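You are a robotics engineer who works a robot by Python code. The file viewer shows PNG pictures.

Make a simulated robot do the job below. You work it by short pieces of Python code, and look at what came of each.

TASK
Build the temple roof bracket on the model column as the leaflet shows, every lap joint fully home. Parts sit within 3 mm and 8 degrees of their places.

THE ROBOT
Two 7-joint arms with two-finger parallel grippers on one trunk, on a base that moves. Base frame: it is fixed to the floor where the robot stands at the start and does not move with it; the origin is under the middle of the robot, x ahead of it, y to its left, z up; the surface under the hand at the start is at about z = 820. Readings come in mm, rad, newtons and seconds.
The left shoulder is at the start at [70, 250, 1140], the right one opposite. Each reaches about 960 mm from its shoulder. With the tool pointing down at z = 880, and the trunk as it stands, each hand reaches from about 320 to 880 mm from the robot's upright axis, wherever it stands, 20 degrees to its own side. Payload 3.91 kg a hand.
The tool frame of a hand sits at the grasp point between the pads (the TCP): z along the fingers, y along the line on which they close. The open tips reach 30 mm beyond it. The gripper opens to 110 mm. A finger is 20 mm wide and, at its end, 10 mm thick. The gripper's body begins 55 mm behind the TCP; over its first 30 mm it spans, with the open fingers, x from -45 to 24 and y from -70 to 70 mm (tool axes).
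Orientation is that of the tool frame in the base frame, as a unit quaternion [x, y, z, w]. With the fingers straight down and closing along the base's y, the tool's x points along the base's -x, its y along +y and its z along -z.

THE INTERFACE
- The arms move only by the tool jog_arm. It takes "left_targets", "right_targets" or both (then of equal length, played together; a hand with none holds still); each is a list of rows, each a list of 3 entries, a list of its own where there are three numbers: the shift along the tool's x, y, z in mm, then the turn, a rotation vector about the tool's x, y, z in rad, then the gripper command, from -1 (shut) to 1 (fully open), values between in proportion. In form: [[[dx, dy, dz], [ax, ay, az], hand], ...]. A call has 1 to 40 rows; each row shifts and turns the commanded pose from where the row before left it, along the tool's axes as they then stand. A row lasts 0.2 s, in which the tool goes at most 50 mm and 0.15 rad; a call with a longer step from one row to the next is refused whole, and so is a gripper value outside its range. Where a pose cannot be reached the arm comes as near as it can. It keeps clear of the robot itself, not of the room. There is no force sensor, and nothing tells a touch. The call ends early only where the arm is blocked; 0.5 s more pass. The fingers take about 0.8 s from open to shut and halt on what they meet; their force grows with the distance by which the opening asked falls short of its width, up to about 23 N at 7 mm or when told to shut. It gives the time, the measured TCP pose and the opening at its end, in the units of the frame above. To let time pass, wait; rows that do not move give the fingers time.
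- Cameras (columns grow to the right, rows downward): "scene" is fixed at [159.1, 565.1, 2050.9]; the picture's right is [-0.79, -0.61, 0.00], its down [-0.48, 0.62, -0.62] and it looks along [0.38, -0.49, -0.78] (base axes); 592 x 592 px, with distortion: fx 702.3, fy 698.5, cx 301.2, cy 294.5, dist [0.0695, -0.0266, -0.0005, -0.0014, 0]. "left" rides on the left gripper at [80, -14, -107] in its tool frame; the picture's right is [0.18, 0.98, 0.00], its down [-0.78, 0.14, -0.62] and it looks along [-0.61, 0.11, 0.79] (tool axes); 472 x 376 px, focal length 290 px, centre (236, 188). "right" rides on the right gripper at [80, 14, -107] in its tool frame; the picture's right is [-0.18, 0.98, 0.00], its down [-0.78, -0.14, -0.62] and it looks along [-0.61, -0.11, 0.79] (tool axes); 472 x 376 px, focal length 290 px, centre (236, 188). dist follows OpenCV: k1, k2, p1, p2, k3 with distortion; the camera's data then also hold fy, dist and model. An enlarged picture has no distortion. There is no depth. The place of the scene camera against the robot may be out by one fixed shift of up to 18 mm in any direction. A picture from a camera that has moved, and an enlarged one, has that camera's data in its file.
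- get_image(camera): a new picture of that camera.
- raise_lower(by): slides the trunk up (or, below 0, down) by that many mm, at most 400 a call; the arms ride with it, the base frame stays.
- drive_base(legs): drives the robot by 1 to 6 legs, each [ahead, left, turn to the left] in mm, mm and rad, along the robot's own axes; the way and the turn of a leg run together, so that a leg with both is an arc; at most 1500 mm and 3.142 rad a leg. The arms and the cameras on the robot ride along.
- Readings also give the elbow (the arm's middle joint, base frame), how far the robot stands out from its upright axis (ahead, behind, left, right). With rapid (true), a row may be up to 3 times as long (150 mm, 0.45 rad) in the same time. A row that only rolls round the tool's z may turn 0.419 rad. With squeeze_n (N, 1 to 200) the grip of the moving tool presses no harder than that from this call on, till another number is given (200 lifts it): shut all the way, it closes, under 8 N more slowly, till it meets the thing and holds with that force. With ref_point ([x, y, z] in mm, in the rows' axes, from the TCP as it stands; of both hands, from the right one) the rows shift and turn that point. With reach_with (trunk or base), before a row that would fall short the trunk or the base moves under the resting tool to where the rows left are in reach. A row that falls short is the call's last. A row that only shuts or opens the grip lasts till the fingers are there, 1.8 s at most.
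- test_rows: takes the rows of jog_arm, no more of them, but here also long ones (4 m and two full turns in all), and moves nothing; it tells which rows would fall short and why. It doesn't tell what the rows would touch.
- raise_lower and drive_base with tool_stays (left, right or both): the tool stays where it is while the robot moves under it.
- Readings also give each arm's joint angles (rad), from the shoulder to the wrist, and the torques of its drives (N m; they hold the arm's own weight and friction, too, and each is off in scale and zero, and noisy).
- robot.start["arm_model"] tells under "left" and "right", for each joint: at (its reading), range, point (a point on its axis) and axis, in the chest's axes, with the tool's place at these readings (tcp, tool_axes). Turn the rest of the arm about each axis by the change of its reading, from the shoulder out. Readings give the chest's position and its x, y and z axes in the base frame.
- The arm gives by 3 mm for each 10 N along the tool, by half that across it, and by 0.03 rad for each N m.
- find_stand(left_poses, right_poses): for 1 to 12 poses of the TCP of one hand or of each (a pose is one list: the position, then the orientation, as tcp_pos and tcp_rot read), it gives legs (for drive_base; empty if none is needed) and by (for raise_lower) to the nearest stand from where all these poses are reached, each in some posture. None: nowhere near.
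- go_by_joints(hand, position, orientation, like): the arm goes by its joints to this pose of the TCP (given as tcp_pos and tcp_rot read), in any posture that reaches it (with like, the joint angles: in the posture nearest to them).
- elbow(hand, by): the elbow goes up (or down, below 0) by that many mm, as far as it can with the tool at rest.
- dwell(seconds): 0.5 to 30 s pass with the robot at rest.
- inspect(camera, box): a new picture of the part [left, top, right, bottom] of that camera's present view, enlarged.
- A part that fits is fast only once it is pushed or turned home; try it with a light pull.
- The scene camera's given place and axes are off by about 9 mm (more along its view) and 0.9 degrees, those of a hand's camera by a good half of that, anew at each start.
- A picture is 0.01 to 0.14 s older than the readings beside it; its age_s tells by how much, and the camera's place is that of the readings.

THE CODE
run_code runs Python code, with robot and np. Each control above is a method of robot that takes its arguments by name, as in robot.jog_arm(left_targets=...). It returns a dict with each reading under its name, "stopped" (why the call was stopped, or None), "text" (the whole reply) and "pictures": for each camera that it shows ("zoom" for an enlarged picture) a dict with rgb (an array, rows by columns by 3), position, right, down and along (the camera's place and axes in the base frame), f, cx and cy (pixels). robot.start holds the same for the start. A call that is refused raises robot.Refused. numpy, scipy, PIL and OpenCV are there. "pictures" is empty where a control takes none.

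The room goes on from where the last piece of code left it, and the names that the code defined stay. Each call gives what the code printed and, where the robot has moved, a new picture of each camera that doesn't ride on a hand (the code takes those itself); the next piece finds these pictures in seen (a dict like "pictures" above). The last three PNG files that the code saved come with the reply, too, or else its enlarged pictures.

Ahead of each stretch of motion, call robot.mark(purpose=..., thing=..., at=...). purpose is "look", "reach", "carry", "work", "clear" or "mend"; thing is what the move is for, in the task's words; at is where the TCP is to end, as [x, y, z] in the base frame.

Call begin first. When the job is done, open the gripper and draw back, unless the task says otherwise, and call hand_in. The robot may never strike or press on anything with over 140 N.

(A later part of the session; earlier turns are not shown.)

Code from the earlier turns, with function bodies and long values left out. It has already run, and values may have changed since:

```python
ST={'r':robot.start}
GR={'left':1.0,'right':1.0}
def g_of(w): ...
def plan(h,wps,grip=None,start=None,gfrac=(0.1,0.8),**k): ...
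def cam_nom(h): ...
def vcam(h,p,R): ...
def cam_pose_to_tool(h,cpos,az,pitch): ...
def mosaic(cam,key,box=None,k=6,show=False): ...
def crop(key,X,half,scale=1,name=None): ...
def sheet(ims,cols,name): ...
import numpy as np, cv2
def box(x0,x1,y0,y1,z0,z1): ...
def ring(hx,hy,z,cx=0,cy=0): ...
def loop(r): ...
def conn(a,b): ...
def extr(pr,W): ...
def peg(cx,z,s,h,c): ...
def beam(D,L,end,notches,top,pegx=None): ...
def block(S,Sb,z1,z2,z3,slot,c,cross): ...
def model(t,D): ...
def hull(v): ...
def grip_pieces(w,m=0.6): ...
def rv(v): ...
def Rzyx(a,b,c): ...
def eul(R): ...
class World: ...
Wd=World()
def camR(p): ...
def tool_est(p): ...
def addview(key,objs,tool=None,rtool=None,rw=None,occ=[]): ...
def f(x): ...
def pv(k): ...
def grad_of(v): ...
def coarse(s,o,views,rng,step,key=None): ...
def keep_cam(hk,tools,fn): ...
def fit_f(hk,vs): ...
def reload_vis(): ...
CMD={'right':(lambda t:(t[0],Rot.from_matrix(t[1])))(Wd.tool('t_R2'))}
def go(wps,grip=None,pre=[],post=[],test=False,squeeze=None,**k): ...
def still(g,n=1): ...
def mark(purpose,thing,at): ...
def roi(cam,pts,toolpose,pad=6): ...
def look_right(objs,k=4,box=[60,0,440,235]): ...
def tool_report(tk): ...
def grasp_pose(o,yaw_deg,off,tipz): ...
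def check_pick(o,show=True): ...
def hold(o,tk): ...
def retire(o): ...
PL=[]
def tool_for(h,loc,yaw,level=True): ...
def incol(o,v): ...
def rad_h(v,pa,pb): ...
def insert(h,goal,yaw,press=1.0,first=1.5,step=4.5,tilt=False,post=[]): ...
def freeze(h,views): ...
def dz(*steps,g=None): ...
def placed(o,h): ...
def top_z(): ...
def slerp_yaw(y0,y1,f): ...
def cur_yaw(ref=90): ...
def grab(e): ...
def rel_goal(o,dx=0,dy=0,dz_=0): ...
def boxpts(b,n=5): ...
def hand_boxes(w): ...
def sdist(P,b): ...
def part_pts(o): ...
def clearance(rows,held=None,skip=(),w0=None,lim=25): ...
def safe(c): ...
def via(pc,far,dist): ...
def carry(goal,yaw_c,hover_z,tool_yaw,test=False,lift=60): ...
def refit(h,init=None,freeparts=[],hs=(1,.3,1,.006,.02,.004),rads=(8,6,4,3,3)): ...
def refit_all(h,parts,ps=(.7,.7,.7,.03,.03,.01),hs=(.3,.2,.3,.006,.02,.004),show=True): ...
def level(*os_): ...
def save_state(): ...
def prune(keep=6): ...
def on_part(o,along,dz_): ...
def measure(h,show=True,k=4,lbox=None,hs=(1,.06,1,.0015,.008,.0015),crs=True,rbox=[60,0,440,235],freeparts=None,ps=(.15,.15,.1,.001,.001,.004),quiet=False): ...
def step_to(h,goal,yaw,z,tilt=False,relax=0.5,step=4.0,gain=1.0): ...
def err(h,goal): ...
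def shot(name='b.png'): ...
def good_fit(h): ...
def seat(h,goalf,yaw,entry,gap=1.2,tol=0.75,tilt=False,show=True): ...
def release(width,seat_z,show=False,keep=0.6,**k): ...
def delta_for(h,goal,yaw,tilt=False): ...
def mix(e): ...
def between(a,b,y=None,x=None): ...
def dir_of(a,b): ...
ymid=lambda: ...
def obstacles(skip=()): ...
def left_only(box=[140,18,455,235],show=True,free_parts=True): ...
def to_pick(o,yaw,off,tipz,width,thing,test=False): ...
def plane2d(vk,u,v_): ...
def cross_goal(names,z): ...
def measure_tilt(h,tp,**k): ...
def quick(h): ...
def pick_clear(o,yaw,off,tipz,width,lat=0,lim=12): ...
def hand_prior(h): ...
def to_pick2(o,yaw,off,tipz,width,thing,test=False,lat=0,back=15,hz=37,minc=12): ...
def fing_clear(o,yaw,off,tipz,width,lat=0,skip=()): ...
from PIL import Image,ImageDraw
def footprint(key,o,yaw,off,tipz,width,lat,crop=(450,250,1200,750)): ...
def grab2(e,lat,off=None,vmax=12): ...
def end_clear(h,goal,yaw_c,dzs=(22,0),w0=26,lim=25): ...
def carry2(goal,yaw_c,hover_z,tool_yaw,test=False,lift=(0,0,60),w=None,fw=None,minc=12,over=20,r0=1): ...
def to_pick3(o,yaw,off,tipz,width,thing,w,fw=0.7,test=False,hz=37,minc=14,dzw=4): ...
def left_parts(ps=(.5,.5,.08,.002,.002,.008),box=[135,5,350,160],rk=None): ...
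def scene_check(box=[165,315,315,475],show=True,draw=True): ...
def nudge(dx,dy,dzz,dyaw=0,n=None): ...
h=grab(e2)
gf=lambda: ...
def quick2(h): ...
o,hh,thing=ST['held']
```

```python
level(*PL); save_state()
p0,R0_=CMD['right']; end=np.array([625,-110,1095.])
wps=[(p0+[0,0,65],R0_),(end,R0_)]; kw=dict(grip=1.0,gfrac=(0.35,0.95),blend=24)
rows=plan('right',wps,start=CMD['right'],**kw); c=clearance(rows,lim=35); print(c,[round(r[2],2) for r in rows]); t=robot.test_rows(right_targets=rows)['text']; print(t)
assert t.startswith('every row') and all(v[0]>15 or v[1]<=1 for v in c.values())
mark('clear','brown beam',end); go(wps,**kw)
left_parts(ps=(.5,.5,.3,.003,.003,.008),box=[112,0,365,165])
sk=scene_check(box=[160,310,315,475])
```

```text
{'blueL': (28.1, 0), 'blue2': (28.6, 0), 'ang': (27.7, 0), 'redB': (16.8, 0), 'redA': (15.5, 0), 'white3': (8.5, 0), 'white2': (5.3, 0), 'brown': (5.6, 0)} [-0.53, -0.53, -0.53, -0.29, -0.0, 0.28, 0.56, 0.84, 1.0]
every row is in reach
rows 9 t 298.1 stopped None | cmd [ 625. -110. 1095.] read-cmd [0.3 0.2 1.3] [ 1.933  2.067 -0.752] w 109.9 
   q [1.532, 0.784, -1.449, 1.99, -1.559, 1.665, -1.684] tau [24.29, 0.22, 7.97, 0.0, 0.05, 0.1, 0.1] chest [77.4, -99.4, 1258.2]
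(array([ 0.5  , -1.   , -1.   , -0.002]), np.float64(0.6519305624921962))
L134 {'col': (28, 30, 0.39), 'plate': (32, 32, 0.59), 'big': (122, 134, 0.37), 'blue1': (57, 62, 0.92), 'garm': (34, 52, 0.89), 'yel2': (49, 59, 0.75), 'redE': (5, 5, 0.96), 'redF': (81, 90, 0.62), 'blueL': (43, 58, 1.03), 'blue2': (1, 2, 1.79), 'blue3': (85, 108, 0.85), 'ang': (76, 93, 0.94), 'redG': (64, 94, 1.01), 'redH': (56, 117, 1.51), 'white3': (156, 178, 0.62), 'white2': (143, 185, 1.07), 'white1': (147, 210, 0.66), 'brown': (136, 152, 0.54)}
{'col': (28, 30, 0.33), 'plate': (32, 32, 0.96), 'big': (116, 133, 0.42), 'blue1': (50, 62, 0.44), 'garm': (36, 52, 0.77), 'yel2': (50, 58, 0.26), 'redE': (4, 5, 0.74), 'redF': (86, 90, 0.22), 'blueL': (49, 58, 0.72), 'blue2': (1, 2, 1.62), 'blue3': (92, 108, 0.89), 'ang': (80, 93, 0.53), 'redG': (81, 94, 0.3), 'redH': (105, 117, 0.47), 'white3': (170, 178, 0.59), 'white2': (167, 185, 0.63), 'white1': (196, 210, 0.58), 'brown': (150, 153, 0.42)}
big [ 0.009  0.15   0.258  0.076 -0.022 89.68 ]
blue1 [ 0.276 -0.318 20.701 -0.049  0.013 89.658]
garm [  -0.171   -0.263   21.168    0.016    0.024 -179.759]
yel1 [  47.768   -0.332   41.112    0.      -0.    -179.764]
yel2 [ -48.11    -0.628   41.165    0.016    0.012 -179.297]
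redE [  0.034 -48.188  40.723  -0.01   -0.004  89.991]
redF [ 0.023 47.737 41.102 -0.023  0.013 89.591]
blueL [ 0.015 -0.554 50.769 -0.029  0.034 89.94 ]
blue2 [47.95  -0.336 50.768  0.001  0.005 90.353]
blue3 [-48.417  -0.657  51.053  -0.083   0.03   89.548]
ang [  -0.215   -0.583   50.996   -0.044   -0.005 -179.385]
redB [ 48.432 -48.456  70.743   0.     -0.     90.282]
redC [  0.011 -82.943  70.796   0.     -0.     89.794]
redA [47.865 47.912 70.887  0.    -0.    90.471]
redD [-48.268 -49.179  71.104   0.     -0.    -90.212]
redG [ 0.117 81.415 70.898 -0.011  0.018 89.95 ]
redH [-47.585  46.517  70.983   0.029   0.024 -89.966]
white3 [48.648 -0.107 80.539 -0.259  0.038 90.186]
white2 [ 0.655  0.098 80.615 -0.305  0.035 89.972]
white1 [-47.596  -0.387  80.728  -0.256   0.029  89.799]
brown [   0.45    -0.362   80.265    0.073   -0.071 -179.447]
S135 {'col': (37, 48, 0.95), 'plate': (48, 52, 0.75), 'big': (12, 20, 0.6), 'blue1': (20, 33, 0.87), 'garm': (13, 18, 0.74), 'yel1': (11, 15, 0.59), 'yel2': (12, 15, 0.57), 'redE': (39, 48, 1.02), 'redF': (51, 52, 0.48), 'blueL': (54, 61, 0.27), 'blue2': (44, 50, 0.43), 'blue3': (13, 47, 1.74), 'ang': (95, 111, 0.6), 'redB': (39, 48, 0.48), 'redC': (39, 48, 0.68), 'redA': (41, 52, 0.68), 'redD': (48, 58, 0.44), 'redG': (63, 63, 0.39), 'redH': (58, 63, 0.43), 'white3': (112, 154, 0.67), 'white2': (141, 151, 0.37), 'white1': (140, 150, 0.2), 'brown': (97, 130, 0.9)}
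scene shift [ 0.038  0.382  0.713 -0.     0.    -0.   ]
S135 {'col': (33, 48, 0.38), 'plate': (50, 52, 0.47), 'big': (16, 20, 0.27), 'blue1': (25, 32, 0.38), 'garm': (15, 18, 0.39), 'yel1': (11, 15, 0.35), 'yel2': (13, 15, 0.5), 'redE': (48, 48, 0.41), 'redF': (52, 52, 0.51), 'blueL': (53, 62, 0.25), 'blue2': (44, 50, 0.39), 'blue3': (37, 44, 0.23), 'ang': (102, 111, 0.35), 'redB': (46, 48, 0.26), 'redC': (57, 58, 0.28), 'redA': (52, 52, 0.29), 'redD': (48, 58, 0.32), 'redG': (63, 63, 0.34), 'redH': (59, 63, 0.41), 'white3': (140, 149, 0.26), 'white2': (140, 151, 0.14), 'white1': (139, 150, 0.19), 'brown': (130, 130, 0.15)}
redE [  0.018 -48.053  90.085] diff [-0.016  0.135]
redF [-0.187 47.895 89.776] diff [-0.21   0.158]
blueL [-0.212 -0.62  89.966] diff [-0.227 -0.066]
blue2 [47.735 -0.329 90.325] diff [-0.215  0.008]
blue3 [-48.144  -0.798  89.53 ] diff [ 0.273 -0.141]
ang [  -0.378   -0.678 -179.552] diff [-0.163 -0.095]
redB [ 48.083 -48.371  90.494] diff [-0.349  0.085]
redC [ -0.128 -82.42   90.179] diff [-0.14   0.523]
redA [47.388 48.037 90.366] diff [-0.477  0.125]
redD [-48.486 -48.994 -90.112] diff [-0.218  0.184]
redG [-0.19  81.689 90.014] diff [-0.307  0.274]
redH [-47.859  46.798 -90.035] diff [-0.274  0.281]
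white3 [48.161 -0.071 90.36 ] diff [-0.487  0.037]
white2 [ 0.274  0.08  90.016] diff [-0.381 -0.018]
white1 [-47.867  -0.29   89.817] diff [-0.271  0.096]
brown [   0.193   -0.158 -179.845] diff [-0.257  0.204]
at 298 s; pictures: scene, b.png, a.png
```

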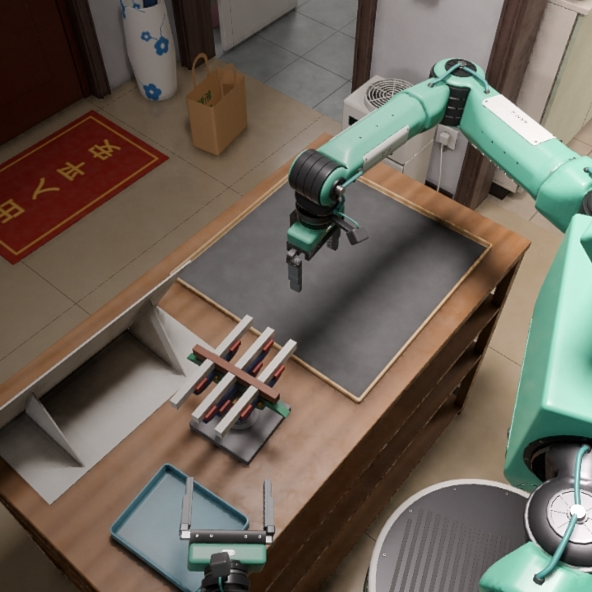

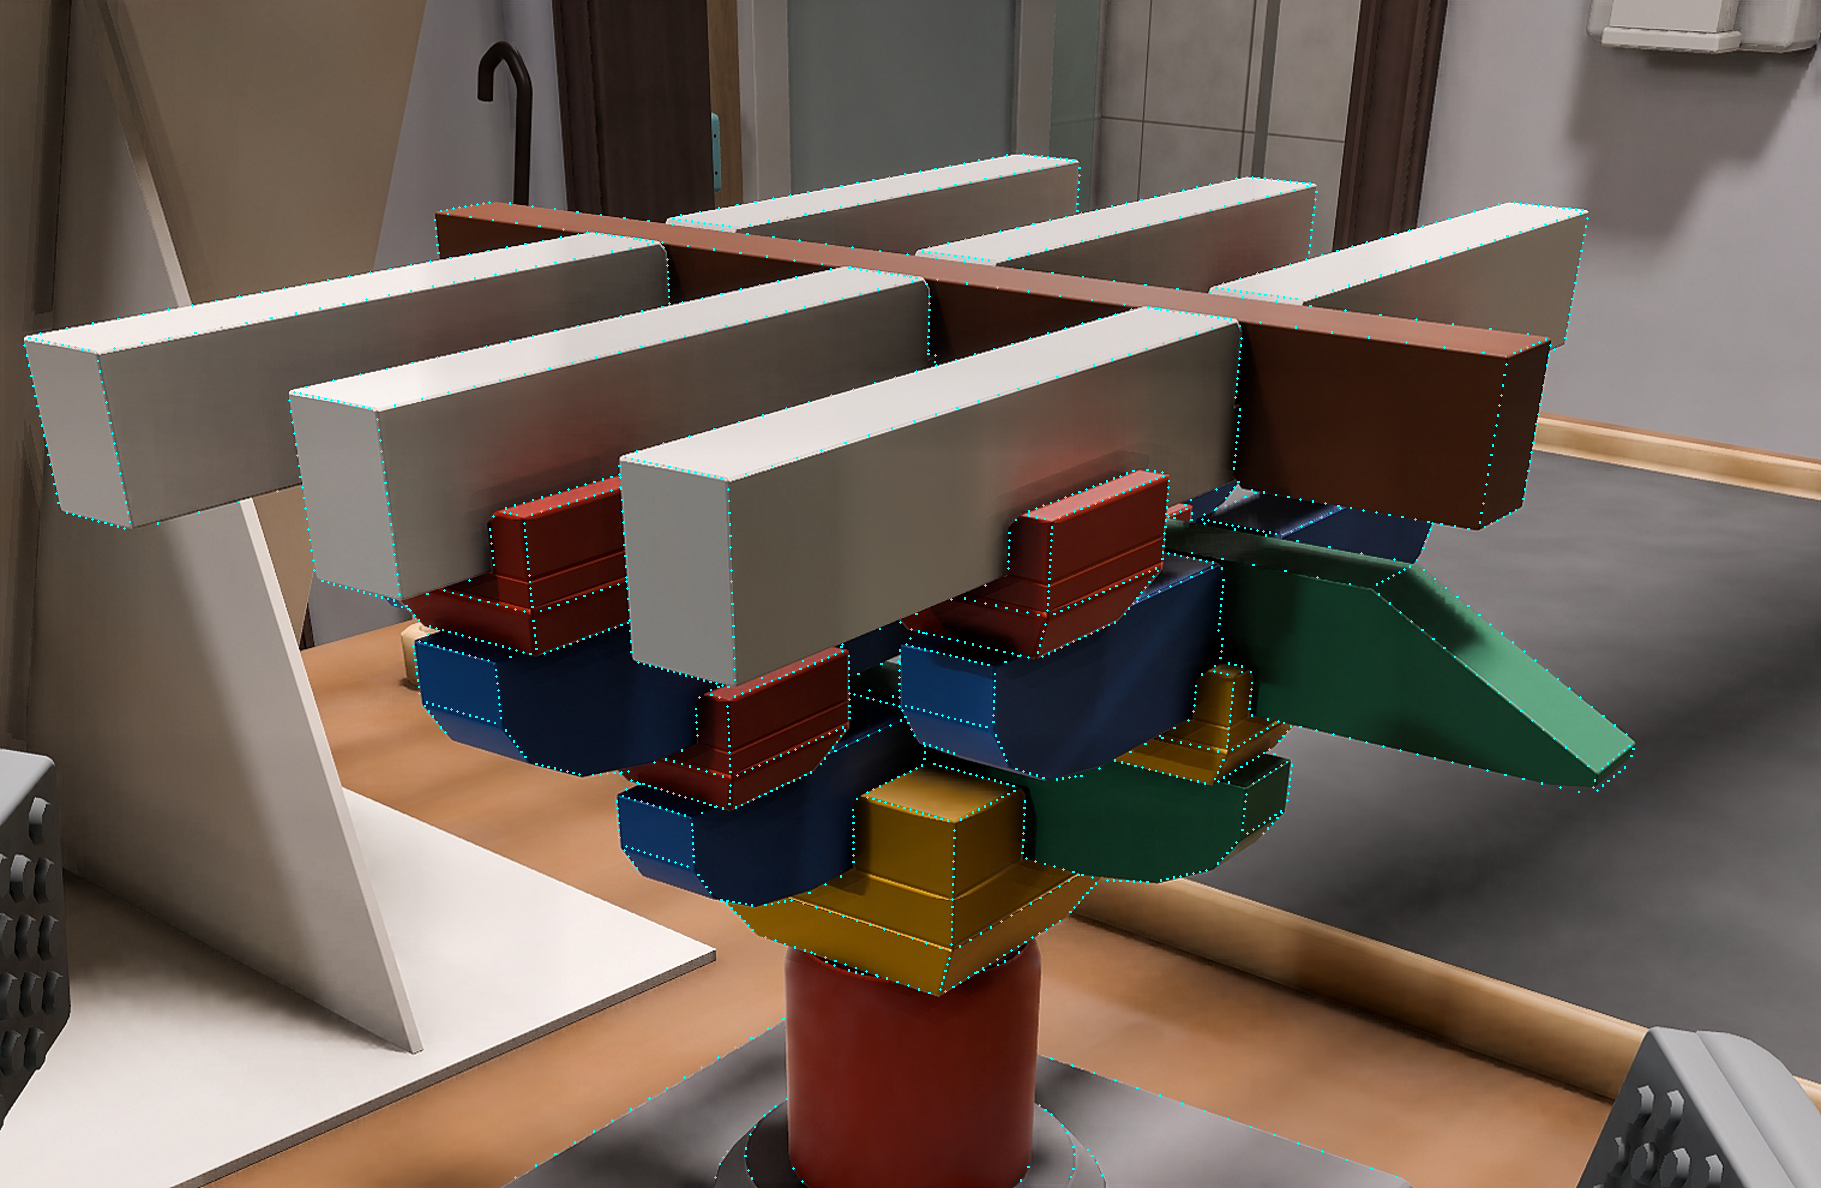

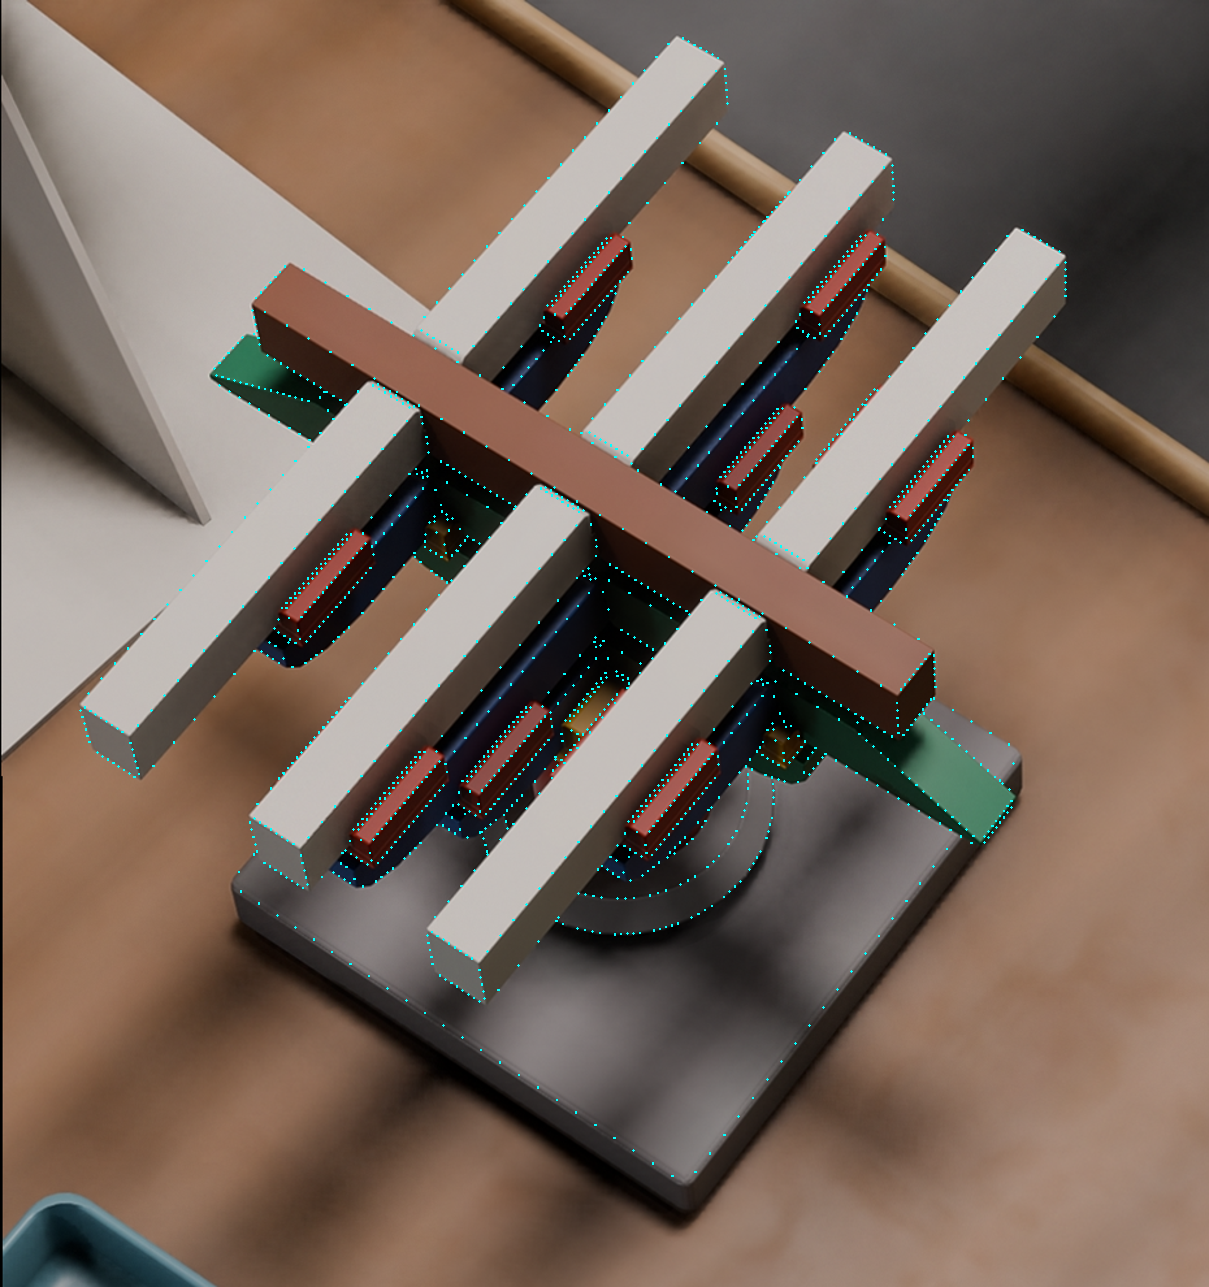

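```python
now=robot.get_image(camera='scene')['pictures']['scene']['rgb']
st=robot.start['pictures']['scene']['rgb']
Image.fromarray(np.hstack([st,now])).resize((1776,888),Image.BICUBIC).save('a.png')
v=Wd.views[ST['lk']]; im=np.clip((v['rgb']/255.)**0.7*255,0,255).astype('uint8')
Image.fromarray(im).crop((500,140,1400,720)).resize((1800,1160),Image.BICUBIC).save('b.png')
```

```text
at 298 s; pictures: a.png, b.png
```

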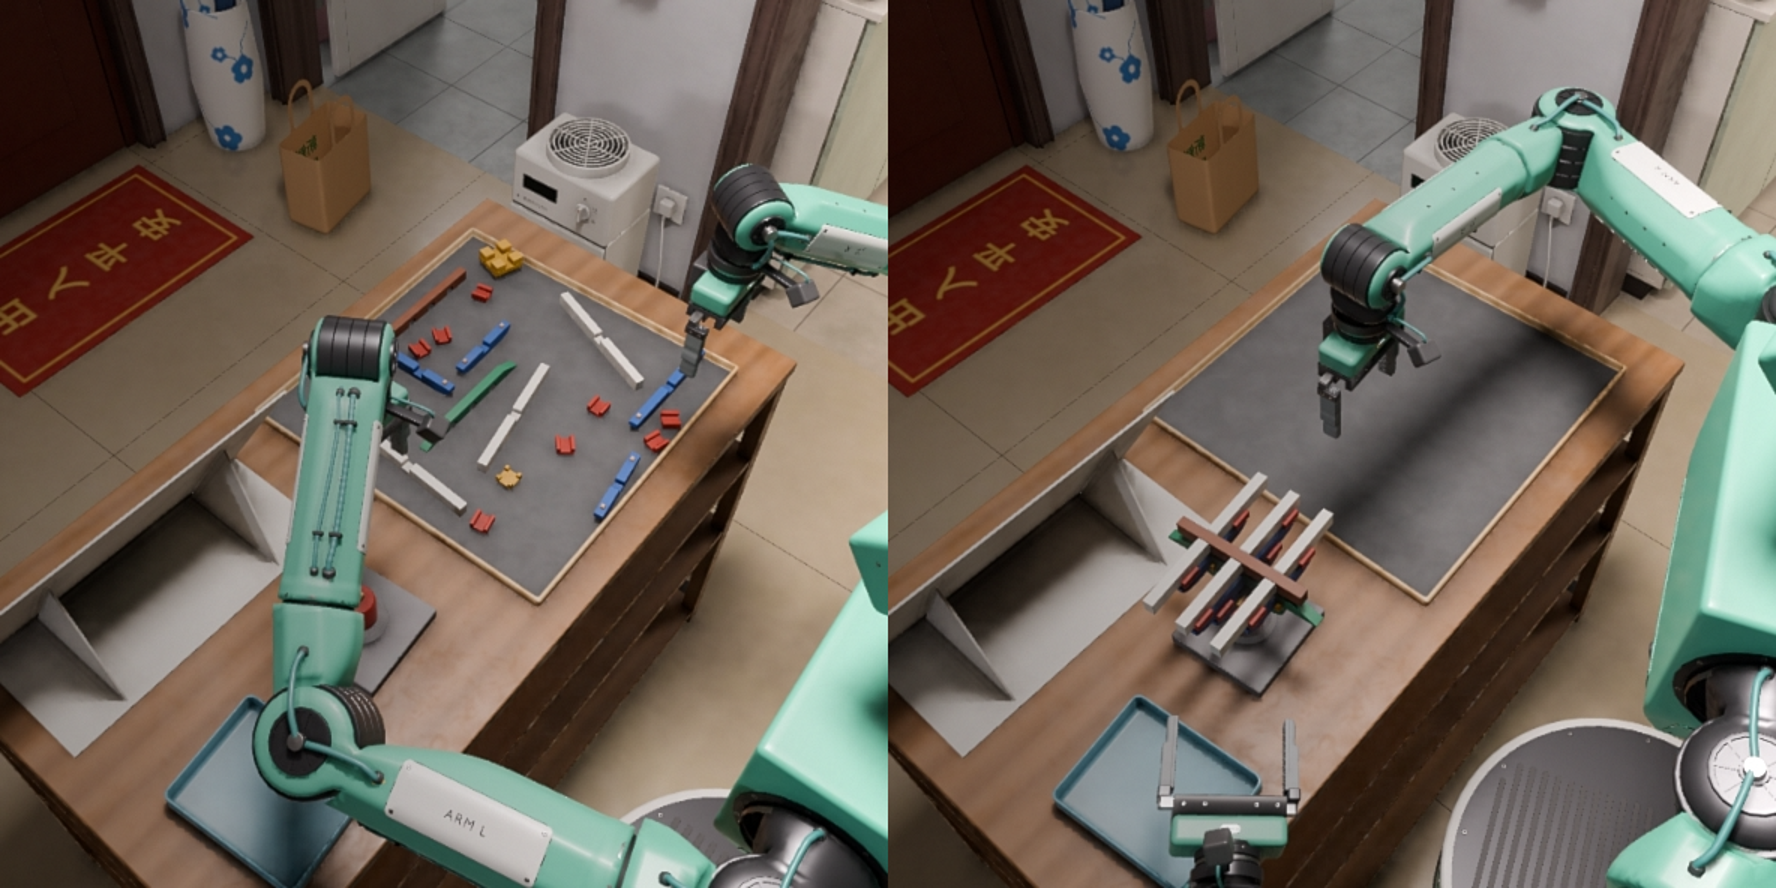

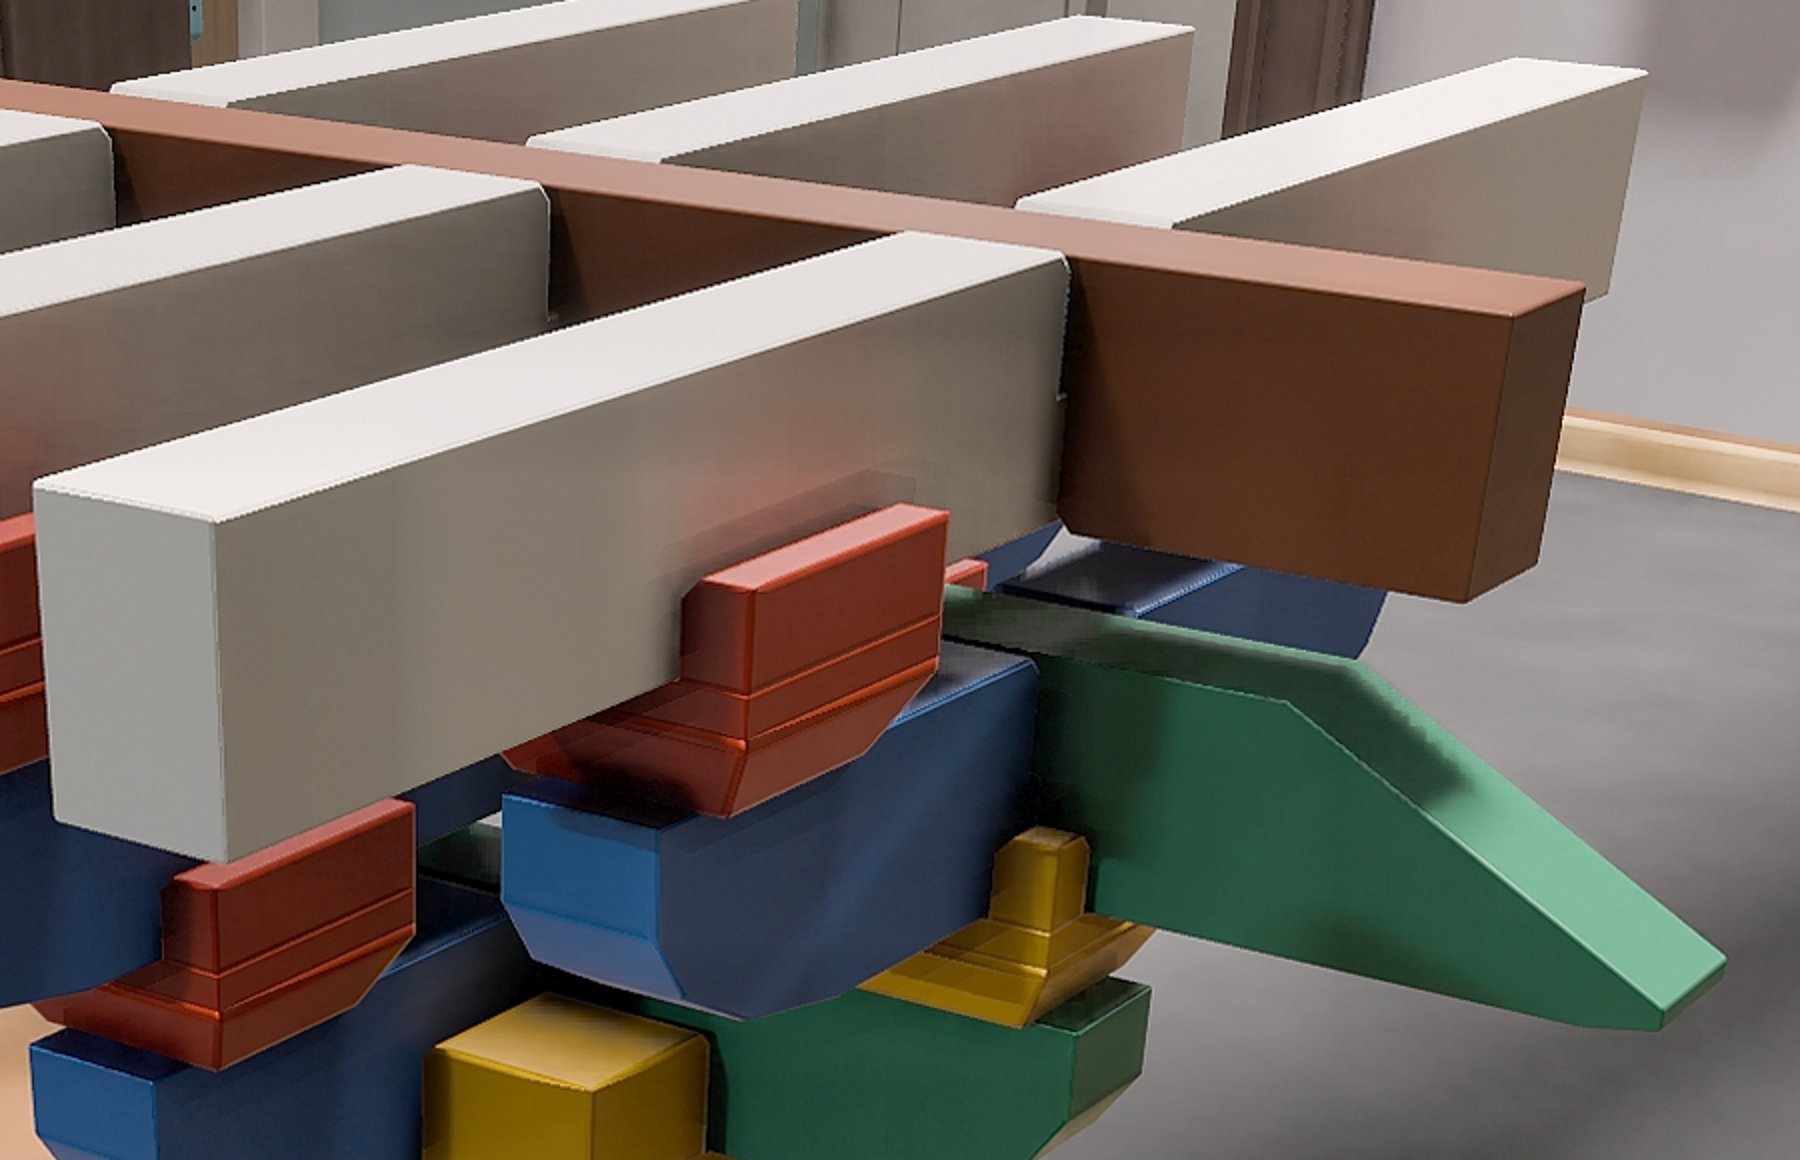

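Request:
hand_in()

```text
Handed in.
```

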